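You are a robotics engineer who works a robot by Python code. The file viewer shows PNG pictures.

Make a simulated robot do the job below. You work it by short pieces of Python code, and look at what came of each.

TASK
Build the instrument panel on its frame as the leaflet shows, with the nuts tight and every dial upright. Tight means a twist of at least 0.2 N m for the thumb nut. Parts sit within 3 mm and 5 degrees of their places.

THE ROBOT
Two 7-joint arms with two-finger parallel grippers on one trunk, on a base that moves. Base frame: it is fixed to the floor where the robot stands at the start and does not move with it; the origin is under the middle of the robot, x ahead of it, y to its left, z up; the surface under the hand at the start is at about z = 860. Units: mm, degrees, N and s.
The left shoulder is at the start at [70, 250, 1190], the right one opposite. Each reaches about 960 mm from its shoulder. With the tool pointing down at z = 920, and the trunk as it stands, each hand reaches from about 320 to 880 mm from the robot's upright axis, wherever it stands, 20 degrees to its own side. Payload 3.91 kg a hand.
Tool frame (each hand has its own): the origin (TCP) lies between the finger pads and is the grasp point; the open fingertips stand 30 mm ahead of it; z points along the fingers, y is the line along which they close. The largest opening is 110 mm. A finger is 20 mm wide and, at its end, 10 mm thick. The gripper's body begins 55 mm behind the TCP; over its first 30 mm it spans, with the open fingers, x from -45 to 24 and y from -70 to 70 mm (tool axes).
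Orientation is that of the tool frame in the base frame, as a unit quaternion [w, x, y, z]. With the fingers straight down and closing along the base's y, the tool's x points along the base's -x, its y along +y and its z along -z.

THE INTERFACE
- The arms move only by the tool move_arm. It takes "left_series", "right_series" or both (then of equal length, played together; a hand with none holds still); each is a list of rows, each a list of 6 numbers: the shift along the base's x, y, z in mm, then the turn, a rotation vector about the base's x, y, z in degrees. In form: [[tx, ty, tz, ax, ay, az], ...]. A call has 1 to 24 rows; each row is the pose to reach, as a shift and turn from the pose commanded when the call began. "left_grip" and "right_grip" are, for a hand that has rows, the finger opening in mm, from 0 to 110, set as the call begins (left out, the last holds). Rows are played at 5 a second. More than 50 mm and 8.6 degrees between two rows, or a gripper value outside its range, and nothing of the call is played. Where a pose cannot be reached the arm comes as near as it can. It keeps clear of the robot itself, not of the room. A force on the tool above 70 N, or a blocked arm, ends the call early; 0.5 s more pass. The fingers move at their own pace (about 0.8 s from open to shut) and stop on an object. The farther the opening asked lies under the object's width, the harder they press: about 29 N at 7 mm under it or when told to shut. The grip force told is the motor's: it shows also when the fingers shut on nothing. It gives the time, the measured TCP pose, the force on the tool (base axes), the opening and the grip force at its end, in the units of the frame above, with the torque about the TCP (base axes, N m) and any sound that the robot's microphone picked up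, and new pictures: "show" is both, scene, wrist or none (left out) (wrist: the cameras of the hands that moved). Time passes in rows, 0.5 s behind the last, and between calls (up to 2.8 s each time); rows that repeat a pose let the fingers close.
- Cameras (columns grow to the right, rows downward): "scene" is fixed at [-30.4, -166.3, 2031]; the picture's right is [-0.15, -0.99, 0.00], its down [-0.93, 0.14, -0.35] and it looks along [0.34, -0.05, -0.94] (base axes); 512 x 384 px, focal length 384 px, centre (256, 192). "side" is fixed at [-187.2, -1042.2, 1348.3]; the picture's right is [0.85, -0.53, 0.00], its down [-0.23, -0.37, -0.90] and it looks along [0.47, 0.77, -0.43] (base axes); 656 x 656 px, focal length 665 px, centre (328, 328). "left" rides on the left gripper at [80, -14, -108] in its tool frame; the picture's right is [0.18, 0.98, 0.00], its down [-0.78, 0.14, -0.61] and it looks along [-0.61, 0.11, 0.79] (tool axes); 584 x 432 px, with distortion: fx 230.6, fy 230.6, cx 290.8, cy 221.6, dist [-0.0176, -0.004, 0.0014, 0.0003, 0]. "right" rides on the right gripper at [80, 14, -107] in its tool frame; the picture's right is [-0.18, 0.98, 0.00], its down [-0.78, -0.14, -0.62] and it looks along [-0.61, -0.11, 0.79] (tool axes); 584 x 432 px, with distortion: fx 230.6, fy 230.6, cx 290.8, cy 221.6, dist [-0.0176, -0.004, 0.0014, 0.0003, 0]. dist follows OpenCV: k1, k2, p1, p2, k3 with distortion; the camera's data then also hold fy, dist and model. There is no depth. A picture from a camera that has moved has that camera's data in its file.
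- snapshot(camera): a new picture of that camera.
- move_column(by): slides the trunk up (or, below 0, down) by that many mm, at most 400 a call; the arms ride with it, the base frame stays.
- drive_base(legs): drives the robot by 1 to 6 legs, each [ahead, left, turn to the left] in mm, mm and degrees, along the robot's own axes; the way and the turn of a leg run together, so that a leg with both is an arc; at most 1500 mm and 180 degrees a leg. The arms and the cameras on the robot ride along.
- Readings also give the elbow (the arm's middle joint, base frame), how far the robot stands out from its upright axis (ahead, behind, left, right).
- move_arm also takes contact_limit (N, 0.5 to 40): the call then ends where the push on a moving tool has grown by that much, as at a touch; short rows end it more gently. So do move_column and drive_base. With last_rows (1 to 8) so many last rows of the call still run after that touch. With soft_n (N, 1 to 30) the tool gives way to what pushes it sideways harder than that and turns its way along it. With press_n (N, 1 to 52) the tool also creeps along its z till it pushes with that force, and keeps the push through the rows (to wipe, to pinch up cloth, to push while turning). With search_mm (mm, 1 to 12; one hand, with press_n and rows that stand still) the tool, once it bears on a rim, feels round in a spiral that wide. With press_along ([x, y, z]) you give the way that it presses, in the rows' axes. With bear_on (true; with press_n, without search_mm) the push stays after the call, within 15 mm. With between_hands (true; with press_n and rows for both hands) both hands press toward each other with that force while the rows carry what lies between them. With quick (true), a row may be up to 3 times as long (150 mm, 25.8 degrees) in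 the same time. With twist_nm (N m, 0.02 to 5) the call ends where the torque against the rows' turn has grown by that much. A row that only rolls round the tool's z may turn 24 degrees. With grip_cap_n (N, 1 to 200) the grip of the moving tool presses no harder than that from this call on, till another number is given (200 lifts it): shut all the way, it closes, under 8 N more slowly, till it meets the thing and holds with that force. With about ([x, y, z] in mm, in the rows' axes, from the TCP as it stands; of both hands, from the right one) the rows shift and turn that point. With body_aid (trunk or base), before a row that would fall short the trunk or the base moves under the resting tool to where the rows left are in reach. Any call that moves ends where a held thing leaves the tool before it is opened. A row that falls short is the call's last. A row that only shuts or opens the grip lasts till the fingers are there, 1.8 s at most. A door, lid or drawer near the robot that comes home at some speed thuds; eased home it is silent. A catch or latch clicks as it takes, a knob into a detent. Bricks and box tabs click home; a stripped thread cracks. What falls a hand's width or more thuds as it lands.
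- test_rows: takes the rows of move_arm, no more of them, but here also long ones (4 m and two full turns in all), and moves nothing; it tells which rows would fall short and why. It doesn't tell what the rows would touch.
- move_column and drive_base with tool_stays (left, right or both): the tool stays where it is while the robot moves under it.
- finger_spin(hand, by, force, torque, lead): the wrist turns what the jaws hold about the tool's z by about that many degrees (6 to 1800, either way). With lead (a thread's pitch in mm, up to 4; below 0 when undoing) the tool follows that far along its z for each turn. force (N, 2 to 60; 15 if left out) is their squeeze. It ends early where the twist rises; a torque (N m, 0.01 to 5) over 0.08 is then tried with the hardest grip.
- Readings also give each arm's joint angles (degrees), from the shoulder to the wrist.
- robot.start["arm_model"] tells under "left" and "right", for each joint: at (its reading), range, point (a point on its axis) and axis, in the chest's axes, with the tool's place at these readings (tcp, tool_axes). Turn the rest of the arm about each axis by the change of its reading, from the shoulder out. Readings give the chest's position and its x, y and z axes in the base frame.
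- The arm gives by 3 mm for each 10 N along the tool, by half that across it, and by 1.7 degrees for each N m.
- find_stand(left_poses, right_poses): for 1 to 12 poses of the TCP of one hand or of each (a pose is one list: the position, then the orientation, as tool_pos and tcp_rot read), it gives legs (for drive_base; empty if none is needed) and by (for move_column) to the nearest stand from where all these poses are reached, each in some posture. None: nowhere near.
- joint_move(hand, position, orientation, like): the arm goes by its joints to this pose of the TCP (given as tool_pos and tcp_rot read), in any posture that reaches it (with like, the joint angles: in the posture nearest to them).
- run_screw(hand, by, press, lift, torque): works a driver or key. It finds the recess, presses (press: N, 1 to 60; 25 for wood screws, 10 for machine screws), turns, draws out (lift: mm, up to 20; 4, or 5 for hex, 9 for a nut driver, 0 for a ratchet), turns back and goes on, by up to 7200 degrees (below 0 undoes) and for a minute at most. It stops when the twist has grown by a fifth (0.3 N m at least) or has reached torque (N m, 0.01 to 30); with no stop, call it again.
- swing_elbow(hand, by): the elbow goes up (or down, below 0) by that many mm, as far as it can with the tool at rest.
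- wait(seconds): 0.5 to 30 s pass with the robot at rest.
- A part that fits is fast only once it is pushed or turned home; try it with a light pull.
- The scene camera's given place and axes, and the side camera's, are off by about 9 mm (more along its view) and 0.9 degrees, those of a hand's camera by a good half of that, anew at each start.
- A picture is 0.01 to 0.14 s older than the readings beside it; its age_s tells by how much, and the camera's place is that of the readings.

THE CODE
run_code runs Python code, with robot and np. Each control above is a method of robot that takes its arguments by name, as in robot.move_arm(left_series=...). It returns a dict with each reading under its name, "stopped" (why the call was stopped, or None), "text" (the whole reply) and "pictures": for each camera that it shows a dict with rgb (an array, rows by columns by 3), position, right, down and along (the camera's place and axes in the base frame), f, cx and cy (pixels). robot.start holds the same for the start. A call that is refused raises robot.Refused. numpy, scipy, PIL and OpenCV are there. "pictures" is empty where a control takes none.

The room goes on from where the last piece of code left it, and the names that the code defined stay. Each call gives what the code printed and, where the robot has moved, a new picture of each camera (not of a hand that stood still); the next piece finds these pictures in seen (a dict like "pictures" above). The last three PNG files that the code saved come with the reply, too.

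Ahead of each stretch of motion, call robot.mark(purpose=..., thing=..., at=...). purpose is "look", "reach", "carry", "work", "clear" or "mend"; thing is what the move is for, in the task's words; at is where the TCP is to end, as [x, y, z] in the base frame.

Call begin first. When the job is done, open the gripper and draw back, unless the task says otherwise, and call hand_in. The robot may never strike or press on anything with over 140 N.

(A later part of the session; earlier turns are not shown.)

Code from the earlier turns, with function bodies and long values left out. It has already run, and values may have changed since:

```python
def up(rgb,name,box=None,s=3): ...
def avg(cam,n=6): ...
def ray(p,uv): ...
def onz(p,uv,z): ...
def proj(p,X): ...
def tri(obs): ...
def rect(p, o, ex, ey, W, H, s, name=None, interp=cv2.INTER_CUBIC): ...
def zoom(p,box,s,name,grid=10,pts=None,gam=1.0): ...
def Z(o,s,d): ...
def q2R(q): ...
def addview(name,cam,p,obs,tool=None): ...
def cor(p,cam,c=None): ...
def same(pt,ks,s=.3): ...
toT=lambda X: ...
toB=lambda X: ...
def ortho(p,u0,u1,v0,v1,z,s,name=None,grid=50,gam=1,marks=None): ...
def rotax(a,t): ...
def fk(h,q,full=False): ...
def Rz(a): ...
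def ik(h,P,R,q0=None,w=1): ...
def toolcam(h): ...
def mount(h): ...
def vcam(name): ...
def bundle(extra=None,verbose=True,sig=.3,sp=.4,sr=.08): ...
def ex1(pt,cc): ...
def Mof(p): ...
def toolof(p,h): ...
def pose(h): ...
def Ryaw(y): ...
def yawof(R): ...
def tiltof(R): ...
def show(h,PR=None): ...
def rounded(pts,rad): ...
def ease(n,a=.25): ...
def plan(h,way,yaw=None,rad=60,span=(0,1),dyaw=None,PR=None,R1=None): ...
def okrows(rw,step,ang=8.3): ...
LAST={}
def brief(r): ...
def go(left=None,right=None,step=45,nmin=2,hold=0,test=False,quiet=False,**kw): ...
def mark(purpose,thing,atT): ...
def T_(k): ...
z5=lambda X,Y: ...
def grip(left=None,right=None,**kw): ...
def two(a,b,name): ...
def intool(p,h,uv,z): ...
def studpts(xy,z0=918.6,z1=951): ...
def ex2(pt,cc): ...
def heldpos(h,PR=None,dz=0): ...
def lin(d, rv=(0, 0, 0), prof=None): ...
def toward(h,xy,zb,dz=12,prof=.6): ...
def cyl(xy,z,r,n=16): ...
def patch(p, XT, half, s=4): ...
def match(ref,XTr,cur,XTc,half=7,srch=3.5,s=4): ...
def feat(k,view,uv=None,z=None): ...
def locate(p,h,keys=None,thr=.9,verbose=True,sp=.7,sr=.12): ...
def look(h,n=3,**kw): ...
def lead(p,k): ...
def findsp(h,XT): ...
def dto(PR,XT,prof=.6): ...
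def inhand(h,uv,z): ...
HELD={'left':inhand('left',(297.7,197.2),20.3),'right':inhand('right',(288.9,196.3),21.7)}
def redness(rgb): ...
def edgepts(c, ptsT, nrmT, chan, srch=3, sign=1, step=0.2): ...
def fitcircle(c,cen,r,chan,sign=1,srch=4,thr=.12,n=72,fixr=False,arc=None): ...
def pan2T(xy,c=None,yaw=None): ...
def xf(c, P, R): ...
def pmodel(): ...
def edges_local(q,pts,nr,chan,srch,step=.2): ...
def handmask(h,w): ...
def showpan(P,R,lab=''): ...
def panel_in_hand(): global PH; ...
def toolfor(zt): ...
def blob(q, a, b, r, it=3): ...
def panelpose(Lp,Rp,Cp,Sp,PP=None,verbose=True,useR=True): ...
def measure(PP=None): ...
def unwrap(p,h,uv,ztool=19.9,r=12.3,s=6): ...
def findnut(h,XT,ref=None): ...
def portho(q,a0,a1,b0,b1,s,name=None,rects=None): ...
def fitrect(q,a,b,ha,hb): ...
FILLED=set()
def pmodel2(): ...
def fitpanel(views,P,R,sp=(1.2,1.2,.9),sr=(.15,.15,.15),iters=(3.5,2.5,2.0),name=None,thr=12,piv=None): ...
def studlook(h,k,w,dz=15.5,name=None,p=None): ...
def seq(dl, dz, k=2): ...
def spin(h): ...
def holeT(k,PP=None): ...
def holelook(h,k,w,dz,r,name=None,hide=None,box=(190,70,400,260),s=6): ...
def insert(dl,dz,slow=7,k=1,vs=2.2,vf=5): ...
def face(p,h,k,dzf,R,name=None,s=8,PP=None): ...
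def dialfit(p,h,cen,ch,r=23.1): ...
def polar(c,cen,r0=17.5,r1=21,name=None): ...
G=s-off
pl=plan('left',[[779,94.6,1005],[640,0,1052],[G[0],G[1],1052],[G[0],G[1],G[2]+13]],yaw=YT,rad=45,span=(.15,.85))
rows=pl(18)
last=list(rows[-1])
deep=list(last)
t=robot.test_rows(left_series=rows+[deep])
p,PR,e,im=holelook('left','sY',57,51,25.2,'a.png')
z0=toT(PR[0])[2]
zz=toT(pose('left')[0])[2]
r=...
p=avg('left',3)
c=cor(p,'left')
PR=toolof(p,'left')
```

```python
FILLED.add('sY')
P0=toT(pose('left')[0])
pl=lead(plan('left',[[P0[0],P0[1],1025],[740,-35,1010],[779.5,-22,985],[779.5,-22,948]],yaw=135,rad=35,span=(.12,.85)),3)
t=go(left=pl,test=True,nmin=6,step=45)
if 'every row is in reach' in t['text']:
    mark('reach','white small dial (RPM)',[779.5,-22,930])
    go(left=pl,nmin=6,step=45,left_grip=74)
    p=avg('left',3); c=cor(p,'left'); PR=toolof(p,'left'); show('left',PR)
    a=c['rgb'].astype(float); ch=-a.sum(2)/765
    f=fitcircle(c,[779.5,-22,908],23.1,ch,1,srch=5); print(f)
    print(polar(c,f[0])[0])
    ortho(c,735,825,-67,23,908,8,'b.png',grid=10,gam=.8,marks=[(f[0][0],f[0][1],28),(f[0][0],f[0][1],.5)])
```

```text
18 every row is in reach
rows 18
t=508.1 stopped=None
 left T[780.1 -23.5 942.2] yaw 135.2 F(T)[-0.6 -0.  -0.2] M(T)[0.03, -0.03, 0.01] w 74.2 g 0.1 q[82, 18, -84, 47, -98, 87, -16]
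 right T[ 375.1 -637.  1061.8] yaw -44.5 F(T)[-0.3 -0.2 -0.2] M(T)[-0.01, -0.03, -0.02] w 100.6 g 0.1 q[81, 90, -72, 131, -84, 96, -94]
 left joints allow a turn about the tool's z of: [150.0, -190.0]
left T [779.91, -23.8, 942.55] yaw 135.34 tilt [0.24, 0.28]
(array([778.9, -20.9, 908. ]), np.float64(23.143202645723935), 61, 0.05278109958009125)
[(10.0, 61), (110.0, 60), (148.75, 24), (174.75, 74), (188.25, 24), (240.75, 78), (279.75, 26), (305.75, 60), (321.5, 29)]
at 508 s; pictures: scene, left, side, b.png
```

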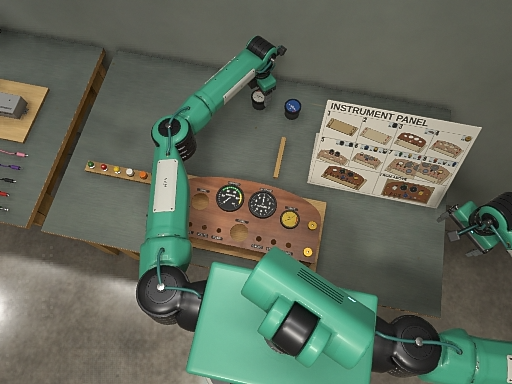

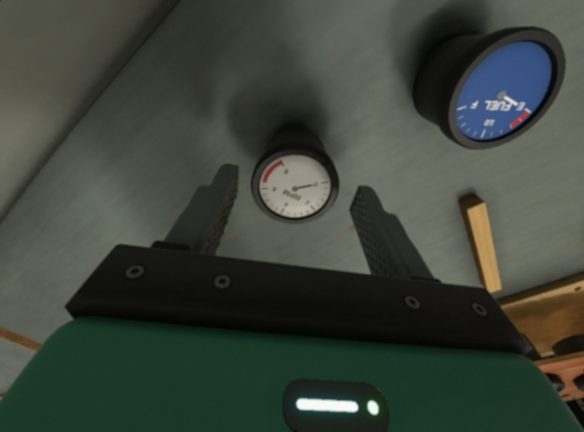

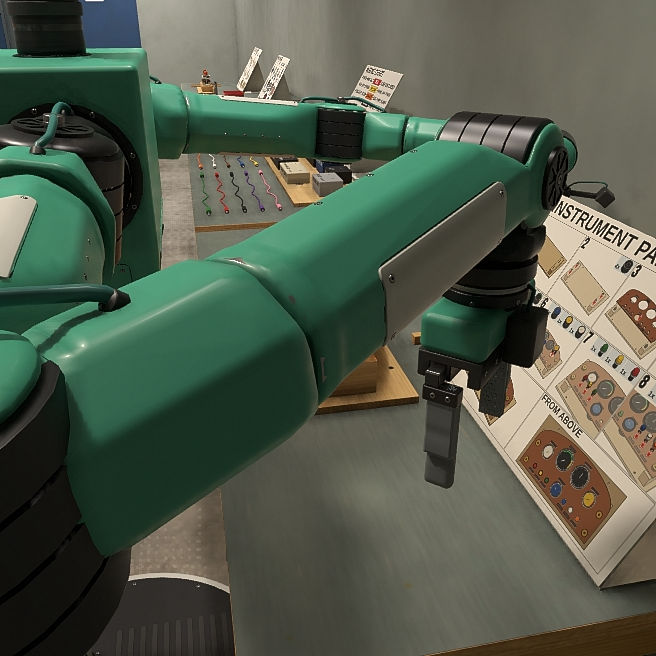

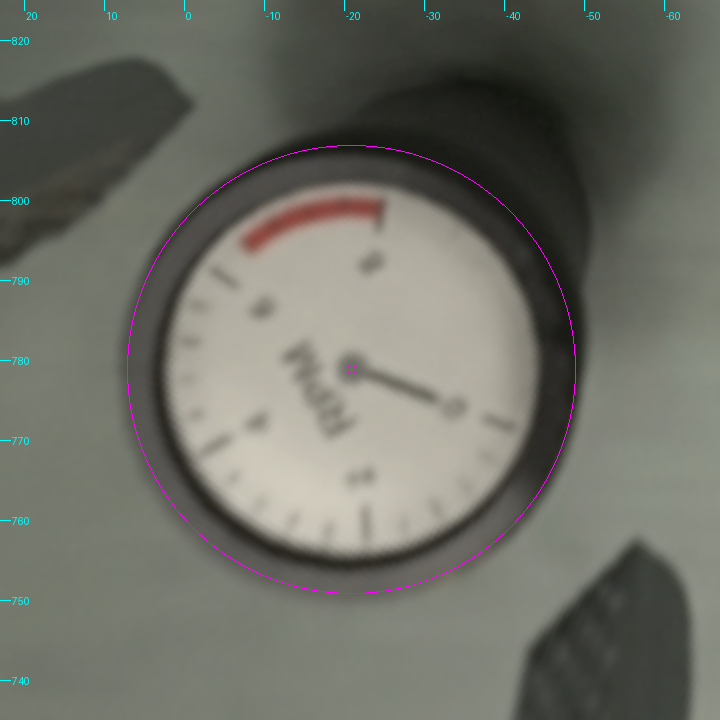

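```python
d=np.array([f[0][0],f[0][1],929.8])-toT(PR[0]); print(d)
go(left=lin([d[0]*.85,d[1]*.85,d[2]],prof=.6),nmin=3,step=10,quiet=True)
grip(left=0)
p=avg('left',3); c=cor(p,'left'); PR=toolof(p,'left'); show('left',PR)
a=c['rgb'].astype(float); ch=-a.sum(2)/765
f=fitcircle(c,[778.9,-20.9,908],23.1,ch,1,srch=4); print(f)
print(polar(c,f[0])[0])
ortho(c,735,825,-67,23,908,8,'b.png',grid=10,gam=.8,marks=[(f[0][0],f[0][1],28),(f[0][0],f[0][1],.5)])
a=c['rgb'].astype(float); ch=-(a[...,2]-a[...,0])/255
fb=fitcircle(c,[765,-141.5,908],23.1,ch,1,srch=6); print(fb); print(polar(c,fb[0])[1])
ortho(c,720,810,-187,-97,908,8,'a.png',grid=10,gam=.8,marks=[(fb[0][0],fb[0][1],28),(fb[0][0],fb[0][1],.5)])
```

```text
[ -1.1   2.9 -12.7]
t=510.1 stopped=None
 left T[778.3 -21.3 930.1] yaw 135.3 F(T)[-1.1 -0.2  0.6] M(T)[0.0, 0.02, -0.02] w 56.9 g 28.5 q[81, 18, -84, 47, -98, 86, -16]
 right T[ 375.2 -637.  1061.7] yaw -44.5 F(T)[-0.5 -0.5 -0.6] M(T)[-0.03, 0.02, 0.02] w 100.6 g 0.0 q[81, 90, -72, 131, -84, 96, -94]
 left joints allow a turn about the tool's z of: [150.0, -190.0]
left T [778.51, -22.28, 930.6] yaw 135.18 tilt [0.1, 0.39]
(array([778.6, -22.3, 908. ]), np.float64(23.216034879331538), 70, 0.061763940519325544)
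[(10.5, 40), (109.75, 33), (174.75, 69), (201.25, 24), (241.0, 73), (305.75, 62), (322.0, 28)]
(array([ 763.5, -142.2,  908. ]), np.float64(23.071752680918987), 52, 0.22544240109785818)
[(145.25, 162), (160.0, 57), (174.25, 51), (217.75, 127), (286.25, 124)]
at 510 s; pictures: scene, left, side, b.png, a.png
```

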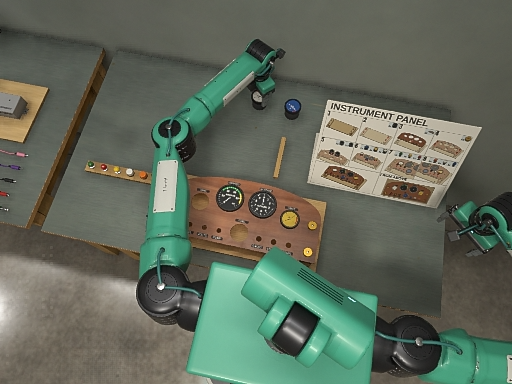

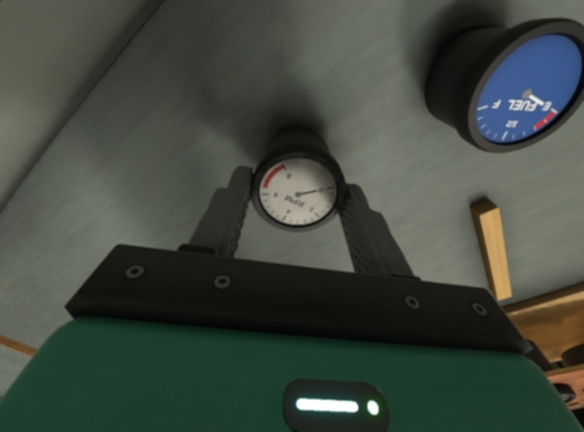

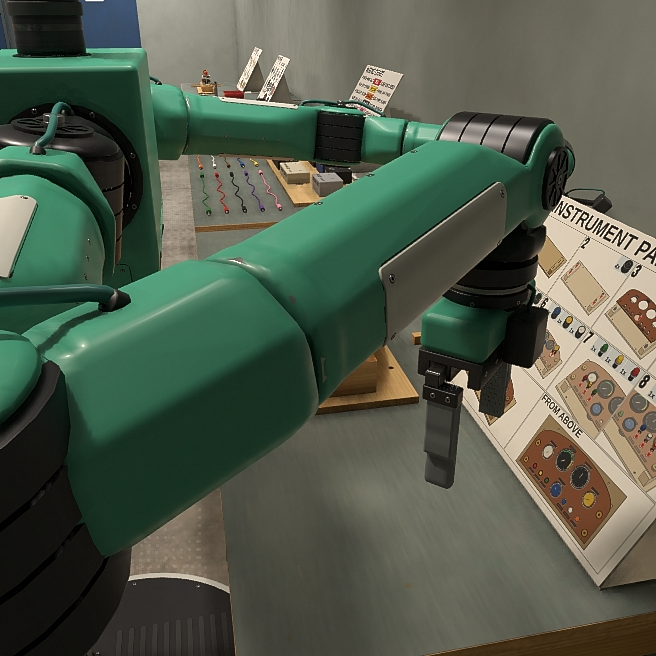

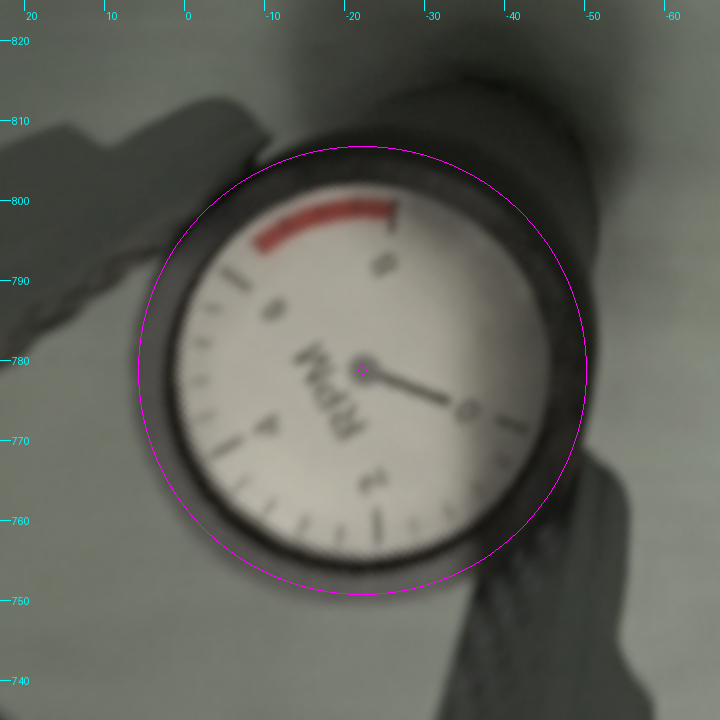

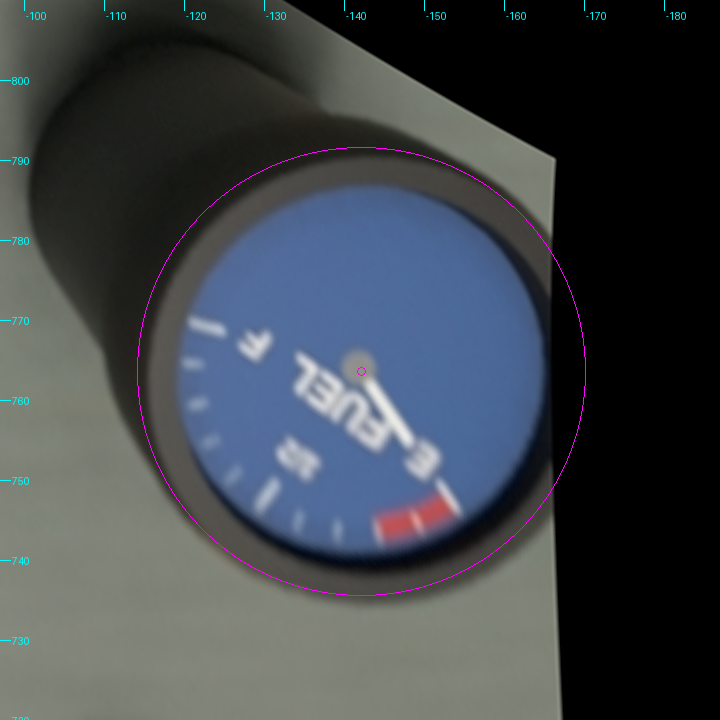

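```python
HELD['left']=PR[1].T@(toB([f[0][0],f[0][1],909])-PR[0]); print(HELD['left'])
YT=yawof(PR[1])-119.6-.19
s=holeT('sW'); off=toT(Ryaw(YT)@(HELD['left']+[0,0,51])); G=s-off; print(YT,G)
pl=plan('left',[[778.5,-22,1005],[640,20,1050],[G[0],G[1],1050],[G[0],G[1],G[2]+14]],yaw=YT,rad=45,span=(.1,.92))
n=next(n for n in range(8,25) if okrows(pl(n),42)); rows=pl(n); deep=list(rows[-1]); deep[2]-=55
t=robot.test_rows(left_series=rows+[deep]); print(n,t['text'])
if 'every row is in reach' in t['text']:
    mark('carry','white small dial (RPM)',[G[0],G[1],972])
    go(left=pl,step=42)
    p,PR,e,im=holelook('left','sW',57,51,25.2,'a.png')
```

```text
[ 0.2  0.1 21.6]
15.393356882079415 [ 358.9   73.6 1011.8]
22 every row is in reach
rows 22
t=515.7 stopped=None
 left T[ 362.    77.7 1026.4] yaw 15.4 F(T)[-1.3 -0.  -0.8] M(T)[-0.03, 0.01, -0.01] w 56.9 g 28.9 q[82, 73, -79, 140, -89, 94, -98]
 right T[ 375.2 -636.2 1063.8] yaw -44.5 F(T)[0.  0.8 0.7] M(T)[-0.0, 0.04, 0.01] w 100.6 g 0.2 q[80, 90, -72, 131, -85, 96, -94]
 left joints allow a turn about the tool's z of: [70.0, -270.0]
panel fit [1.16, 1.5, -0.25, 0.06, -0.07, -0.11] n 156 med px 0.16 bias [-0.02, 0.28]
left sW hole [359.88, 75.25, 938.91] held-hole [0.81, 4.03, 15.35] yaw 15.4 tilt [-0.13, 0.03]
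at 516 s; pictures: scene, left, side, a.png
```

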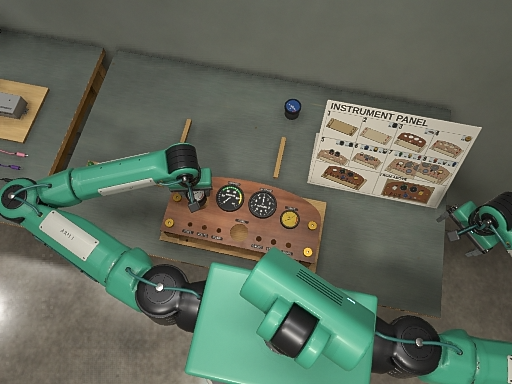

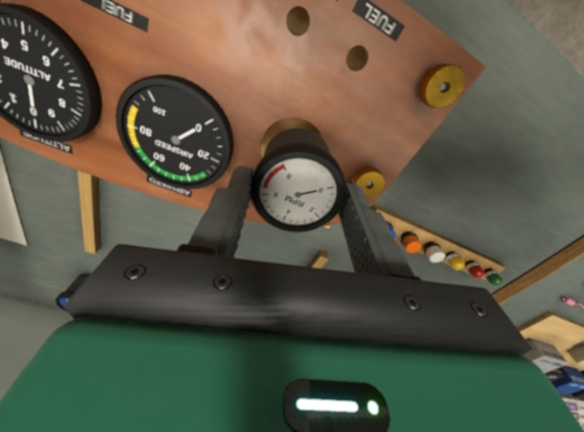

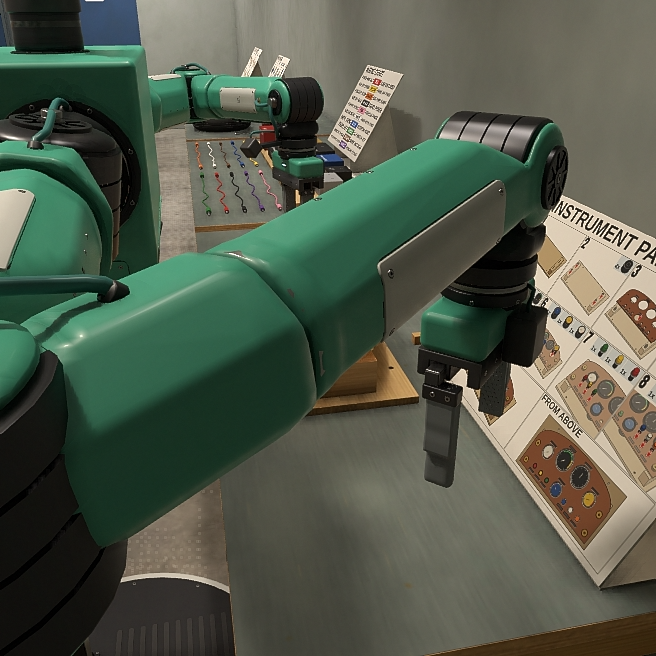

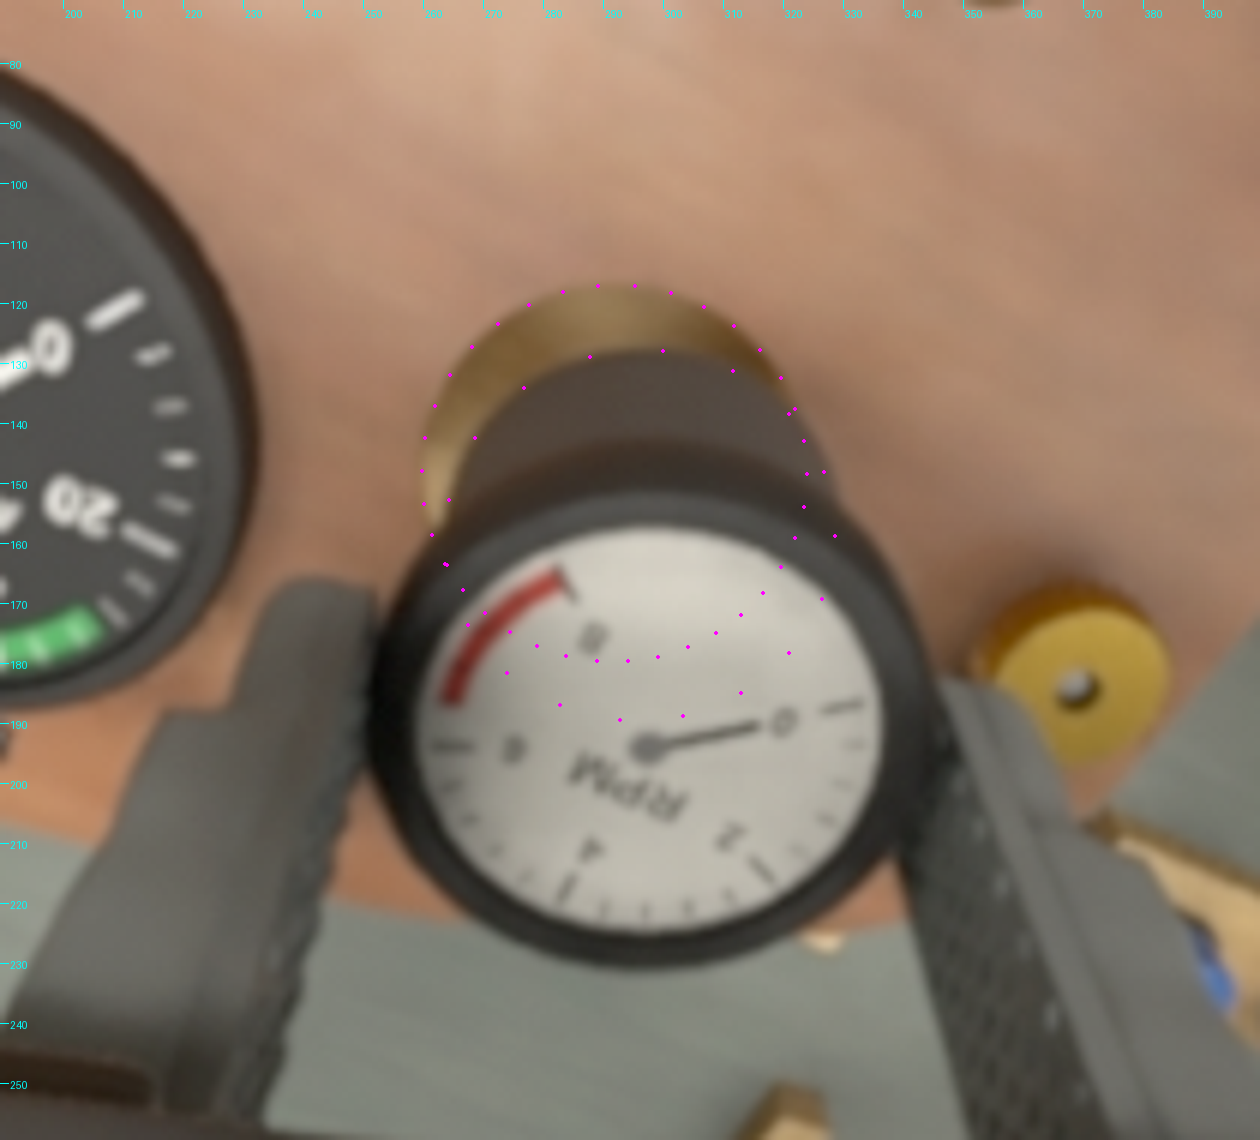

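```python
go(left=lin([-e[0]*.8,-e[1]*.8,-(e[2]-3.5)],prof=.7),nmin=3,step=8,quiet=True)
p,PR,e,im=holelook('left','sW',57,51,25.2,'a.png')
```

```text
panel fit [0.08, -0.68, -0.49, 0.1, 0.01, -0.17] n 142 med px 0.14 bias [-0.01, 0.35]
left sW hole [358.71, 73.11, 938.71] held-hole [-0.42, 0.24, 2.03] yaw 15.4 tilt [-0.24, 0.06]
at 517 s; pictures: scene, left, side, a.png
```

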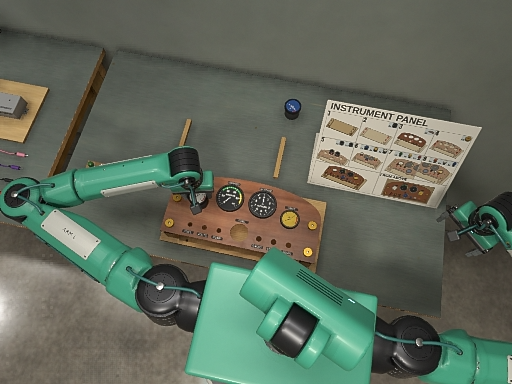

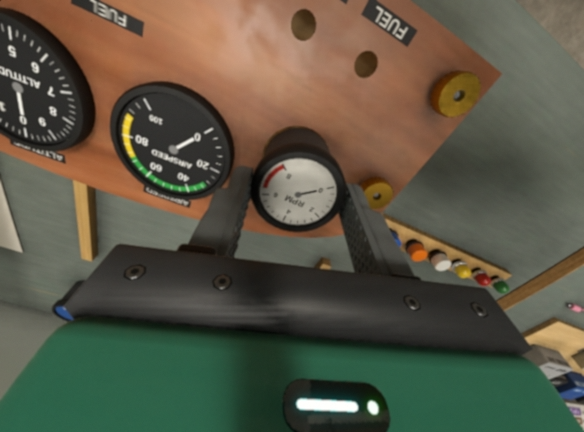

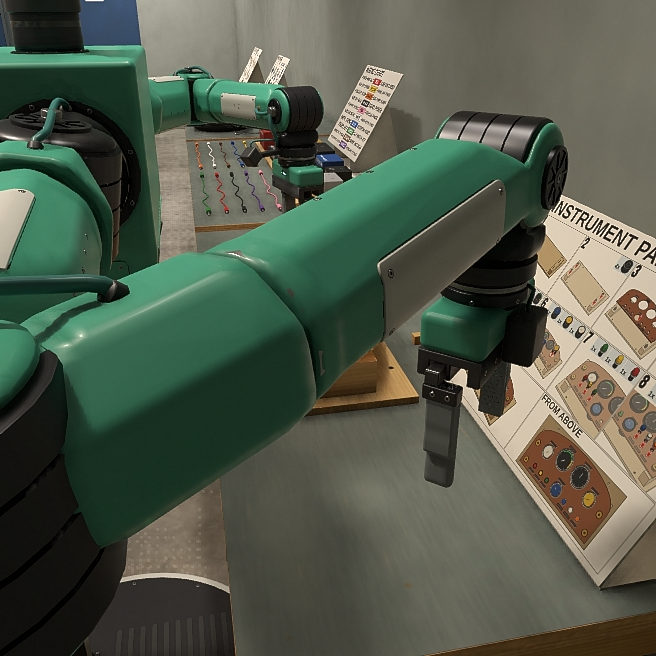

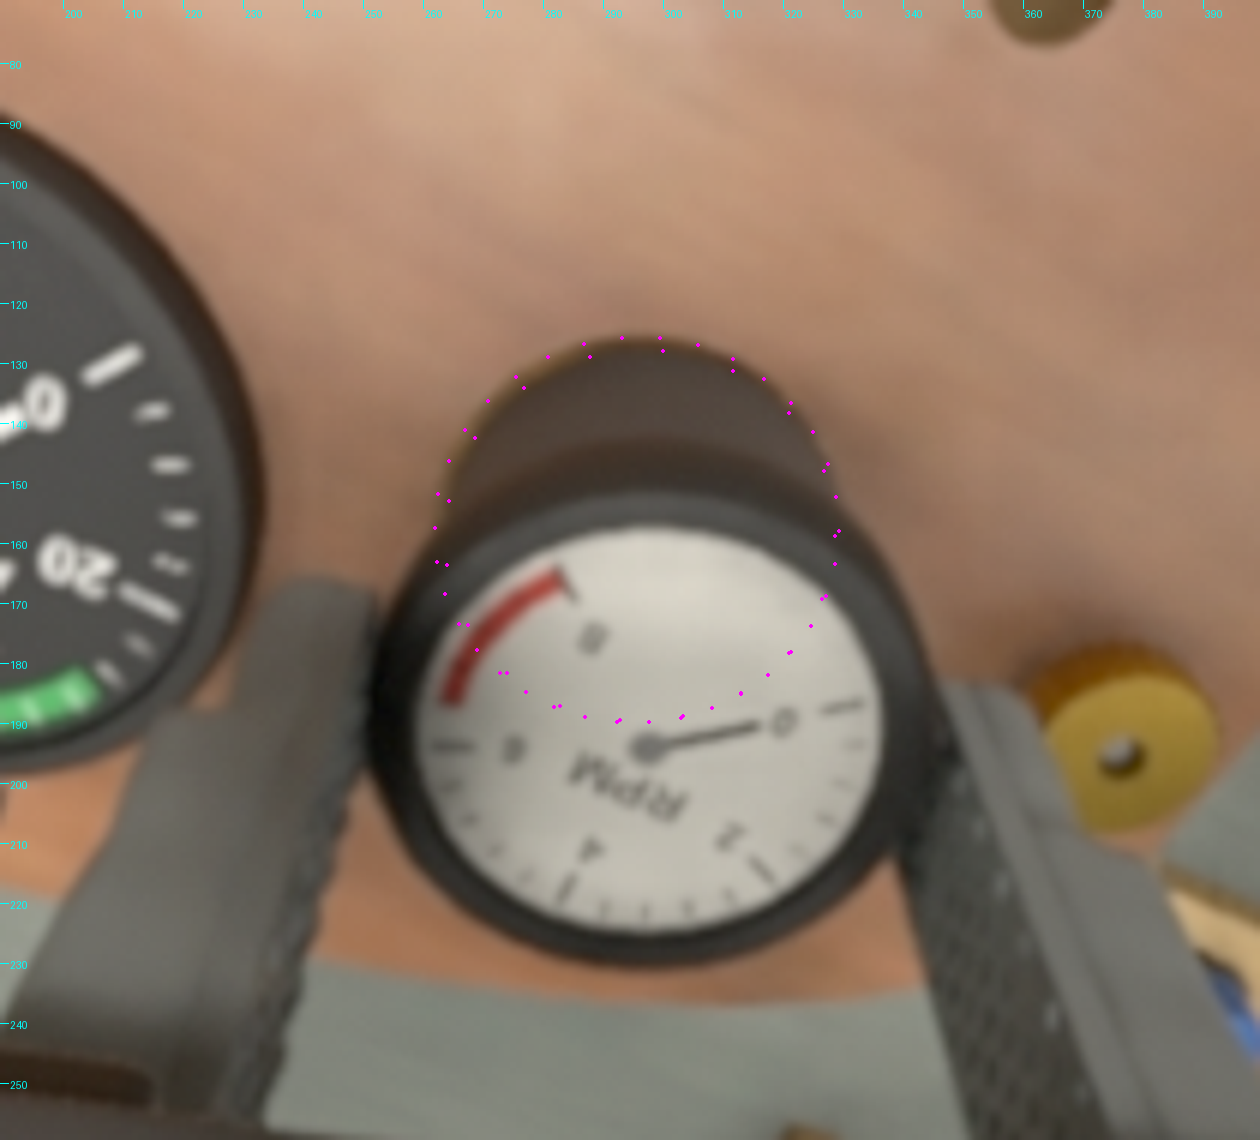

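```python
z0=toT(PR[0])[2]
r=robot.move_arm(left_series=insert(-e[:2]*.7,e[2]+39+2.5),contact_limit=8); brief(r)
zz=toT(pose('left')[0])[2]; print('went',z0-zz)
if z0-zz>38:
    r=robot.move_arm(left_series=[[0]*6]*2,press_n=12); brief(r)
p=avg('left',3); c=cor(p,'left'); PR=toolof(p,'left'); show('left',PR); print(heldpos('left',PR))
im=face(p,'left','sW',10.7,45,'a.png')
print(polar(c,heldpos('left',PR)-[0,0,1])[0])
```

```text
t=519.9 stopped=stopped in row 12 (left hand): the force on the tool changed by as much as was asked; the commanded pose now lies on the row's line, as far along as the tool got
 left T[358.8  74.1 972.2] yaw 15.4 F(T)[ 0.3 -0.3 -1.1] M(T)[-0.02, -0.03, -0.02] w 56.9 g 29.0 q[75, 72, -83, 140, -99, 88, -98]
 right T[ 375.3 -636.3 1063.8] yaw -44.5 F(T)[ 0.3 -0.1 -1. ] M(T)[-0.01, 0.05, 0.0] w 100.6 g 0.1 q[80, 90, -72, 131, -85, 96, -94]
 left joints allow a turn about the tool's z of: [70.0, -270.0]
 stopped in row 12 (left hand): the force on the tool changed by as much as was asked; the commanded pose now lies on the row's line, as far along as the tool got
went 41.92252288214195
t=521.2 stopped=None
 left T[358.7  74.  972.1] yaw 15.3 F(T)[ 0.2  0.8 13. ] M(T)[-0.18, -0.09, 0.0] w 56.9 g 29.6 q[75, 72, -83, 139, -99, 88, -98]
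 right T[ 375.8 -636.6 1061.4] yaw -44.5 F(T)[0.1 0.3 0.4] M(T)[-0.01, 0.01, -0.01] w 100.6 g 0.1 q[80, 90, -72, 131, -85, 96, -94]
 left joints allow a turn about the tool's z of: [70.0, -270.0]
left T [359.11, 73.86, 970.34] yaw 15.48 tilt [-0.0, -0.1]
[358.9  73.9 948.7]
[(0.5, 76), (65.5, 43), (130.0, 84), (230.0, 82), (294.5, 78), (321.25, 27)]
at 521 s; pictures: scene, left, side, a.png
```

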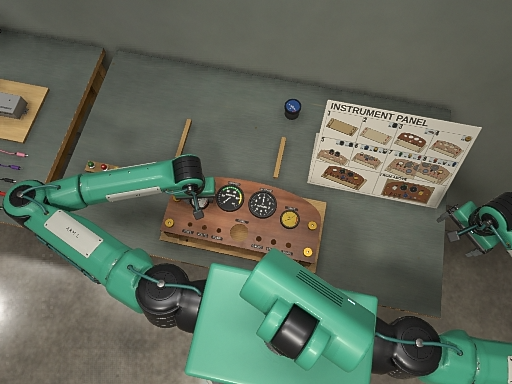

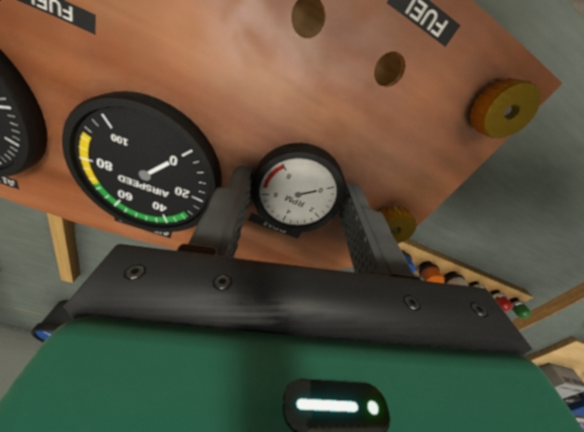

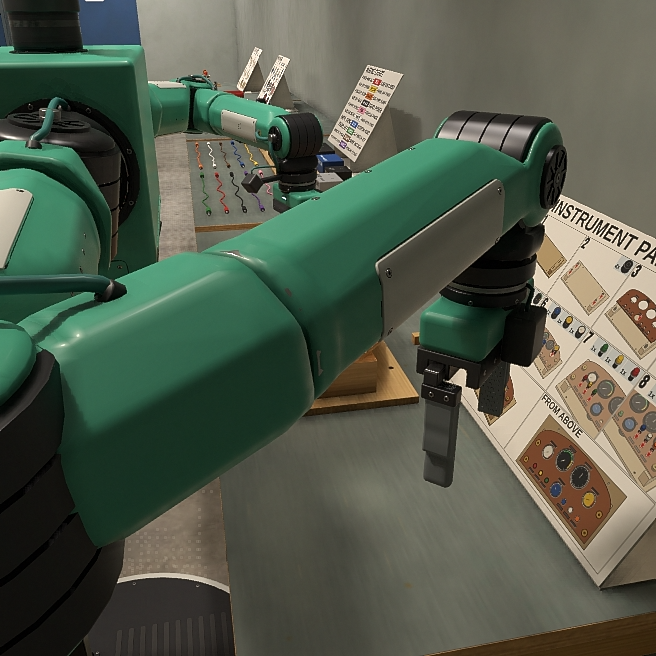

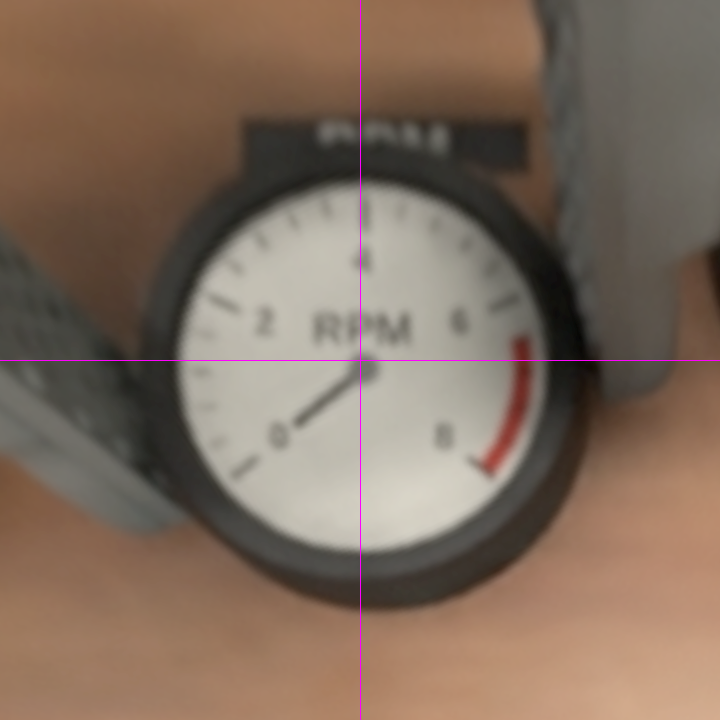

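```python
FILLED.add('sW')
P0=toT(pose('left')[0])
pl=lead(plan('left',[[P0[0],P0[1],1025],[725,-118,1015],[764,-141.7,990],[764,-141.7,952]],yaw=140,rad=35,span=(.1,.92)),3)
t=go(left=pl,test=True,nmin=6,step=45)
if 'every row is in reach' in t['text']:
    mark('reach','blue small dial (FUEL)',[764,-141.7,930])
    go(left=pl,nmin=6,step=45,left_grip=66)
    p=avg('left',3); c=cor(p,'left'); PR=toolof(p,'left'); show('left',PR)
    a=c['rgb'].astype(float); ch=-(a[...,2]-a[...,0]*.5)/255
    f=fitcircle(c,[764,-141.7,908],23.1,ch,1,srch=5); print(f)
    print(polar(c,f[0])[1])
    ortho(c,720,810,-187,-97,908,8,'b.png',grid=10,gam=.8,marks=[(f[0][0],f[0][1],28),(f[0][0],f[0][1],.5)])
```

```text
Traceback (most recent call last):
  File "code86", line 5, in <module>
    t=go(left=pl,test=True,nmin=6,step=45)
  File "code13", line 59, in go
    else: raise Exception('too long')
          ^^^^^^^^^^^^^^^^^^^^^^^^^^^
Exception: too long
at 521 s; pictures: none, as the robot has not moved
```

```python
pl=lead(plan('left',[[P0[0],P0[1],1025],[725,-118,1015],[764,-141.7,990],[764,-141.7,952]],yaw=135,rad=35,span=(.06,.98)),2)
t=go(left=pl,test=True,nmin=6,step=45)
if 'every row is in reach' in t['text']:
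    mark('reach','blue small dial (FUEL)',[764,-141.7,930])
    go(left=pl,nmin=6,step=45,left_grip=66)
    p=avg('left',3); c=cor(p,'left'); PR=toolof(p,'left'); show('left',PR)
    a=c['rgb'].astype(float); ch=-(a[...,2]-a[...,0]*.5)/255
    f=fitcircle(c,[764,-141.7,908],23.1,ch,1,srch=5); print(f)
    print(polar(c,f[0])[1])
    ortho(c,720,810,-187,-97,908,8,'b.png',grid=10,gam=.8,marks=[(f[0][0],f[0][1],28),(f[0][0],f[0][1],.5)])
```

```text
22 every row is in reach
rows 22
t=527.6 stopped=None
 left T[ 761.7 -142.3  947.6] yaw 135.2 F(T)[-0.2  0.8 -0.2] M(T)[0.01, 0.0, 0.0] w 66.0 g 0.1 q[81, 8, -82, 46, -101, 89, -8]
 right T[ 375.6 -639.  1062.4] yaw -44.5 F(T)[ 0.7 -0.4 -0.2] M(T)[0.02, -0.0, 0.0] w 100.6 g 0.0 q[80, 90, -72, 131, -85, 96, -94]
 left joints allow a turn about the tool's z of: [160.0, -180.0]
left T [763.3, -142.72, 946.98] yaw 135.15 tilt [-0.44, 0.08]
(array([ 764.8, -140.9,  908. ]), np.float64(23.031386430798996), 65, 0.058760302130338005)
[(144.75, 73), (215.5, 63), (285.75, 72)]
at 528 s; pictures: scene, left, side, b.png
```

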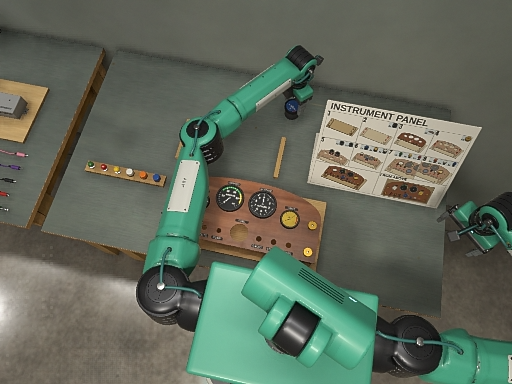

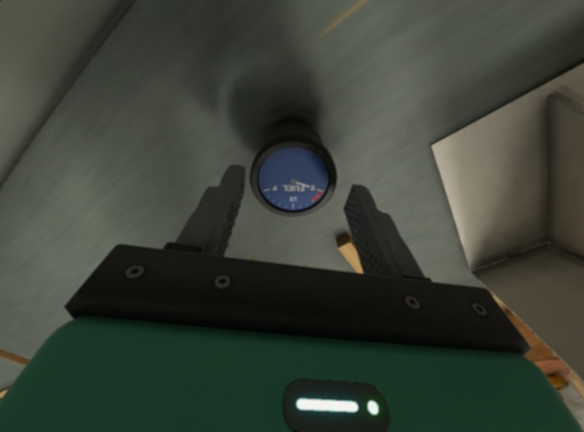

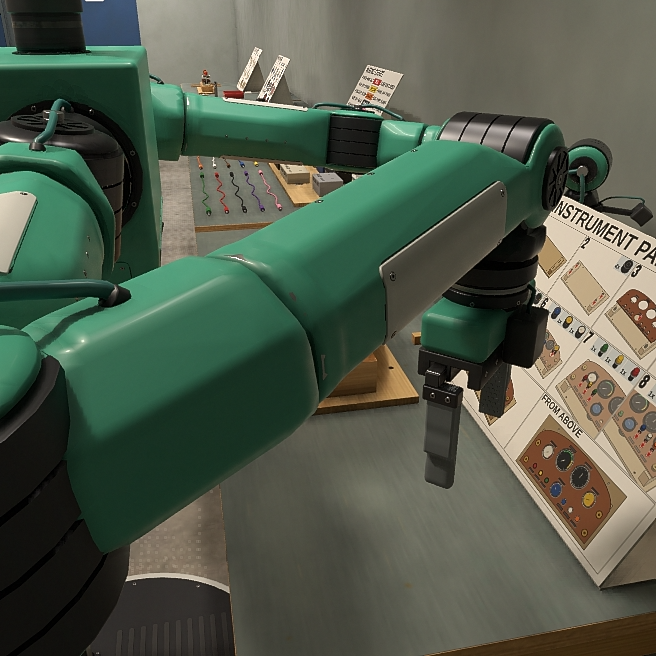

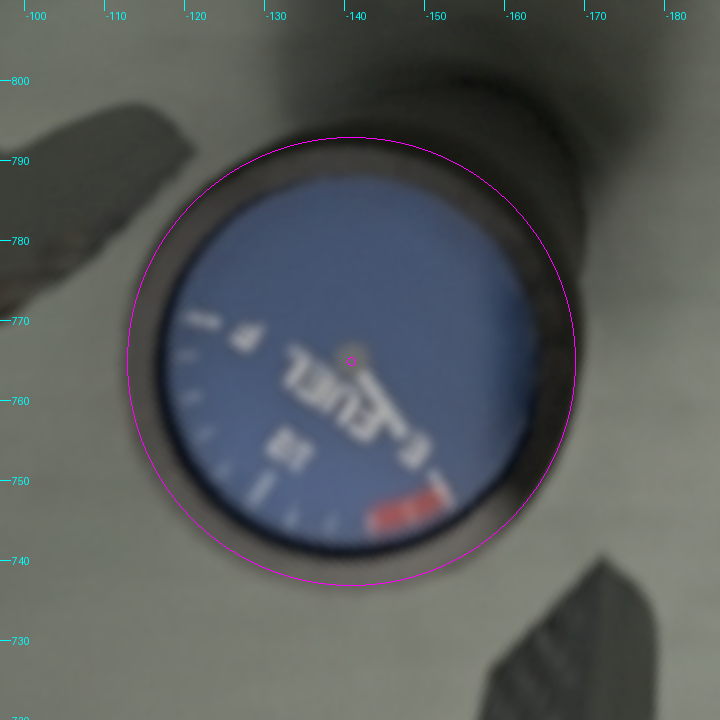

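```python
d=np.array([f[0][0],f[0][1],929.5])-toT(PR[0]); print(d)
go(left=lin([d[0]*.85,d[1]*.85,d[2]],prof=.45),nmin=4,step=10,quiet=True)
grip(left=0)
p=avg('left',3); c=cor(p,'left'); PR=toolof(p,'left'); show('left',PR)
a=c['rgb'].astype(float); ch=-(a[...,2]-a[...,0]*.5)/255
f=fitcircle(c,[764.8,-140.9,908],23.1,ch,1,srch=4,thr=.06); print(f)
print(polar(c,f[0])[1])
ortho(c,720,810,-187,-97,908,8,'b.png',grid=10,gam=.8,marks=[(f[0][0],f[0][1],28),(f[0][0],f[0][1],.5)])
print(LAST['text'])
```

```text
[  1.5   1.8 -17.5]
t=529.8 stopped=None
 left T[ 765.5 -141.   931. ] yaw 135.1 F(T)[ 0.2 -0.   0.1] M(T)[0.01, 0.04, -0.01] w 56.5 g 29.1 q[80, 7, -82, 44, -102, 87, -9]
 right T[ 375.6 -638.9 1062.5] yaw -44.5 F(T)[-0.5 -0.3  0.3] M(T)[-0.01, 0.01, 0.02] w 100.6 g 0.1 q[80, 90, -72, 131, -85, 96, -94]
 left joints allow a turn about the tool's z of: [160.0, -180.0]
left T [765.38, -141.56, 929.84] yaw 135.13 tilt [-0.09, -0.21]
(array([ 764.4, -140.9,  908. ]), np.float64(23.157348069444566), 67, 0.06605768467077056)
[(144.25, 60), (172.25, 27), (216.0, 86), (286.0, 62)]
clock: 529.8
left_tool_pos: [671.8, -393.1, 931.0]
left_tcp_rot: [0.001, 0.844, -0.536, 0.0]
left_force: [0.2, -0.1, 0.1]
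left_mean force: [-0.54, 0.23, 0.07]
left_ft_torque: [0.02, 0.03, -0.01]
left_width: 56.5
left_gripper_force: 29.1
left_joint angles: [80.0, 7.2, -81.9, 44.2, -101.7, 87.4, -8.6]
left_elbow: [447.8, -92.1, 1141.3]
right_tool_pos: [135.7, -728.6, 1062.5]
right_tcp_rot: [0.001, 0.533, 0.846, 0.002]
right_force: [-0.6, -0.1, 0.3]
right_mean force: [-0.06, 0.05, 0.15]
right_ft_torque: [-0.01, 0.01, 0.02]
right_width: 100.6
right_gripper_force: 0.1
right_joint angles: [80.4, 89.7, -72.1, 131.2, -84.6, 96.1, -93.6]
right_elbow: [-215.8, -844.8, 1211.6]
left joints allow a turn about the tool's z of: [160.0, -180.0]
trunk travel left (down, up): [-645.0, 295.0]
robot x, y, heading: [-83.0, -204.8, -20.0]
stands out: [870.0, 290.0, 357.0, 725.0]
chest position: [-81.5, -204.5, 1208.1]
chest axes: [[0.9416, -0.3366, -0.0036], [0.3366, 0.9417, 0.0016], [0.0028, -0.0027, 1.0]]
at 530 s; pictures: scene, left, side, b.png
```

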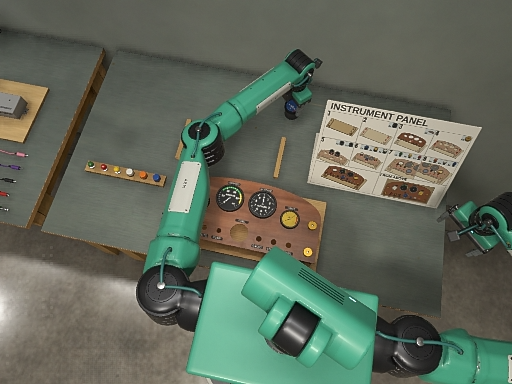

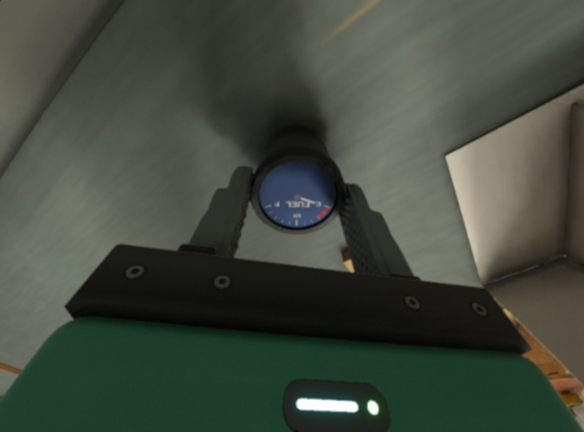

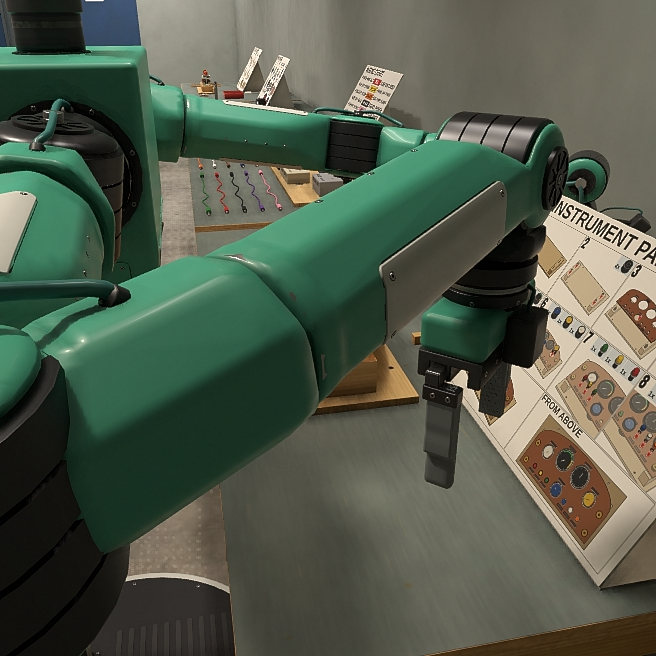

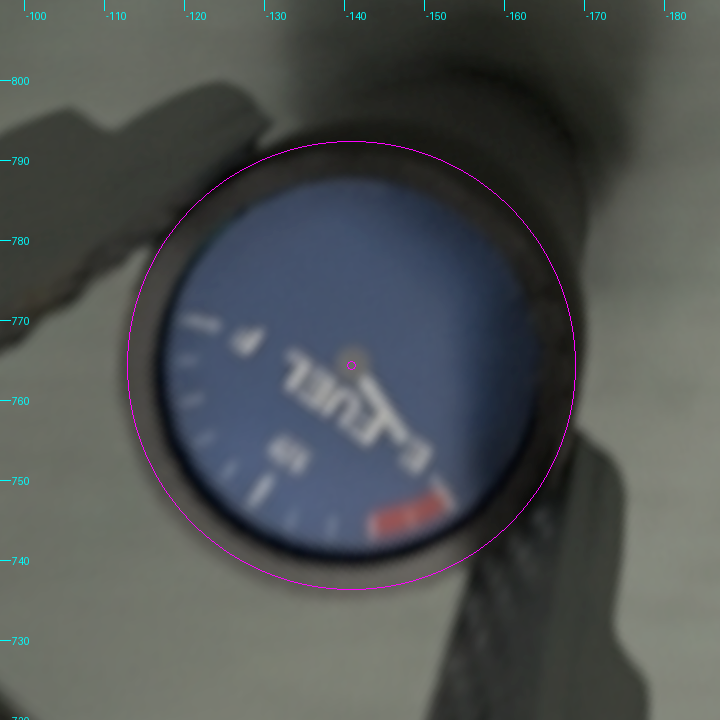

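```python
HELD['left']=PR[1].T@(toB([f[0][0],f[0][1],909])-PR[0]); print(HELD['left'])
YT=yawof(PR[1])-144.6-.19
s=holeT('sB'); off=toT(Ryaw(YT)@(HELD['left']+[0,0,51])); G=s-off; print(YT,G)
pl=plan('left',[[765.4,-141.4,1000],[690,-90,1050],[550,-125,1052],[465,-205,1052]],yaw=25,rad=45,span=(.1,1))
t=go(left=pl,test=True,step=42)
base=toT(np.array(LAST['robot x, y, heading'][:2]+[0.])) if 'robot x, y, heading' in LAST else None
print(base,[k for k in LAST if 'robot' in k])
leg=Rz(20.0)@toB([-133-base[0],-52-base[1],0]); print(leg)
if 'every row is in reach' in t['text']:
    mark('carry','blue small dial (FUEL)',[G[0],G[1],972])
    go(left=pl,step=42)
    r=robot.drive_base(legs=[[float(leg[0]),float(leg[1]),0]]); LAST.update(r); brief(r); print(r['robot x, y, heading'])
```

```text
[-1.2  0.2 20.8]
-9.661095545611518 [ 287.   -63.1 1011. ]
18 every row is in reach
[  -8.3 -220.8    0. ] ['robot x, y, heading']
[-125.   168.6    0. ]
rows 18
t=533.9 stopped=None
 left T[ 463.8 -203.1 1052.8] yaw 24.8 F(T)[-0.  -1.1 -1.5] M(T)[0.0, -0.04, 0.03] w 56.5 g 28.6 q[86, 22, -80, 112, -91, 100, -66]
 right T[ 375.7 -638.9 1062.5] yaw -44.5 F(T)[ 0.5 -0.6  0.7] M(T)[-0.01, -0.01, 0.02] w 100.6 g 0.0 q[80, 90, -72, 131, -85, 96, -94]
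 left joints allow a turn about the tool's z of: [100.0, -240.0]
t=536.1 stopped=None
 left T[ 336.   -31.7 1052.6] yaw 25.2 F(T)[ 0.1  0.1 -0.6] M(T)[-0.0, -0.02, 0.02] w 56.5 g 28.8 q[85, 22, -80, 112, -91, 100, -66]
 right T[ 248.3 -468.7 1061.4] yaw -44.2 F(T)[-0.6 -0.5 -0.6] M(T)[-0.01, 0.01, -0.01] w 100.6 g 0.0 q[80, 90, -72, 131, -85, 96, -94]
[-144.1, 1.0, -19.5]
at 536 s; pictures: scene, right, left, side
```

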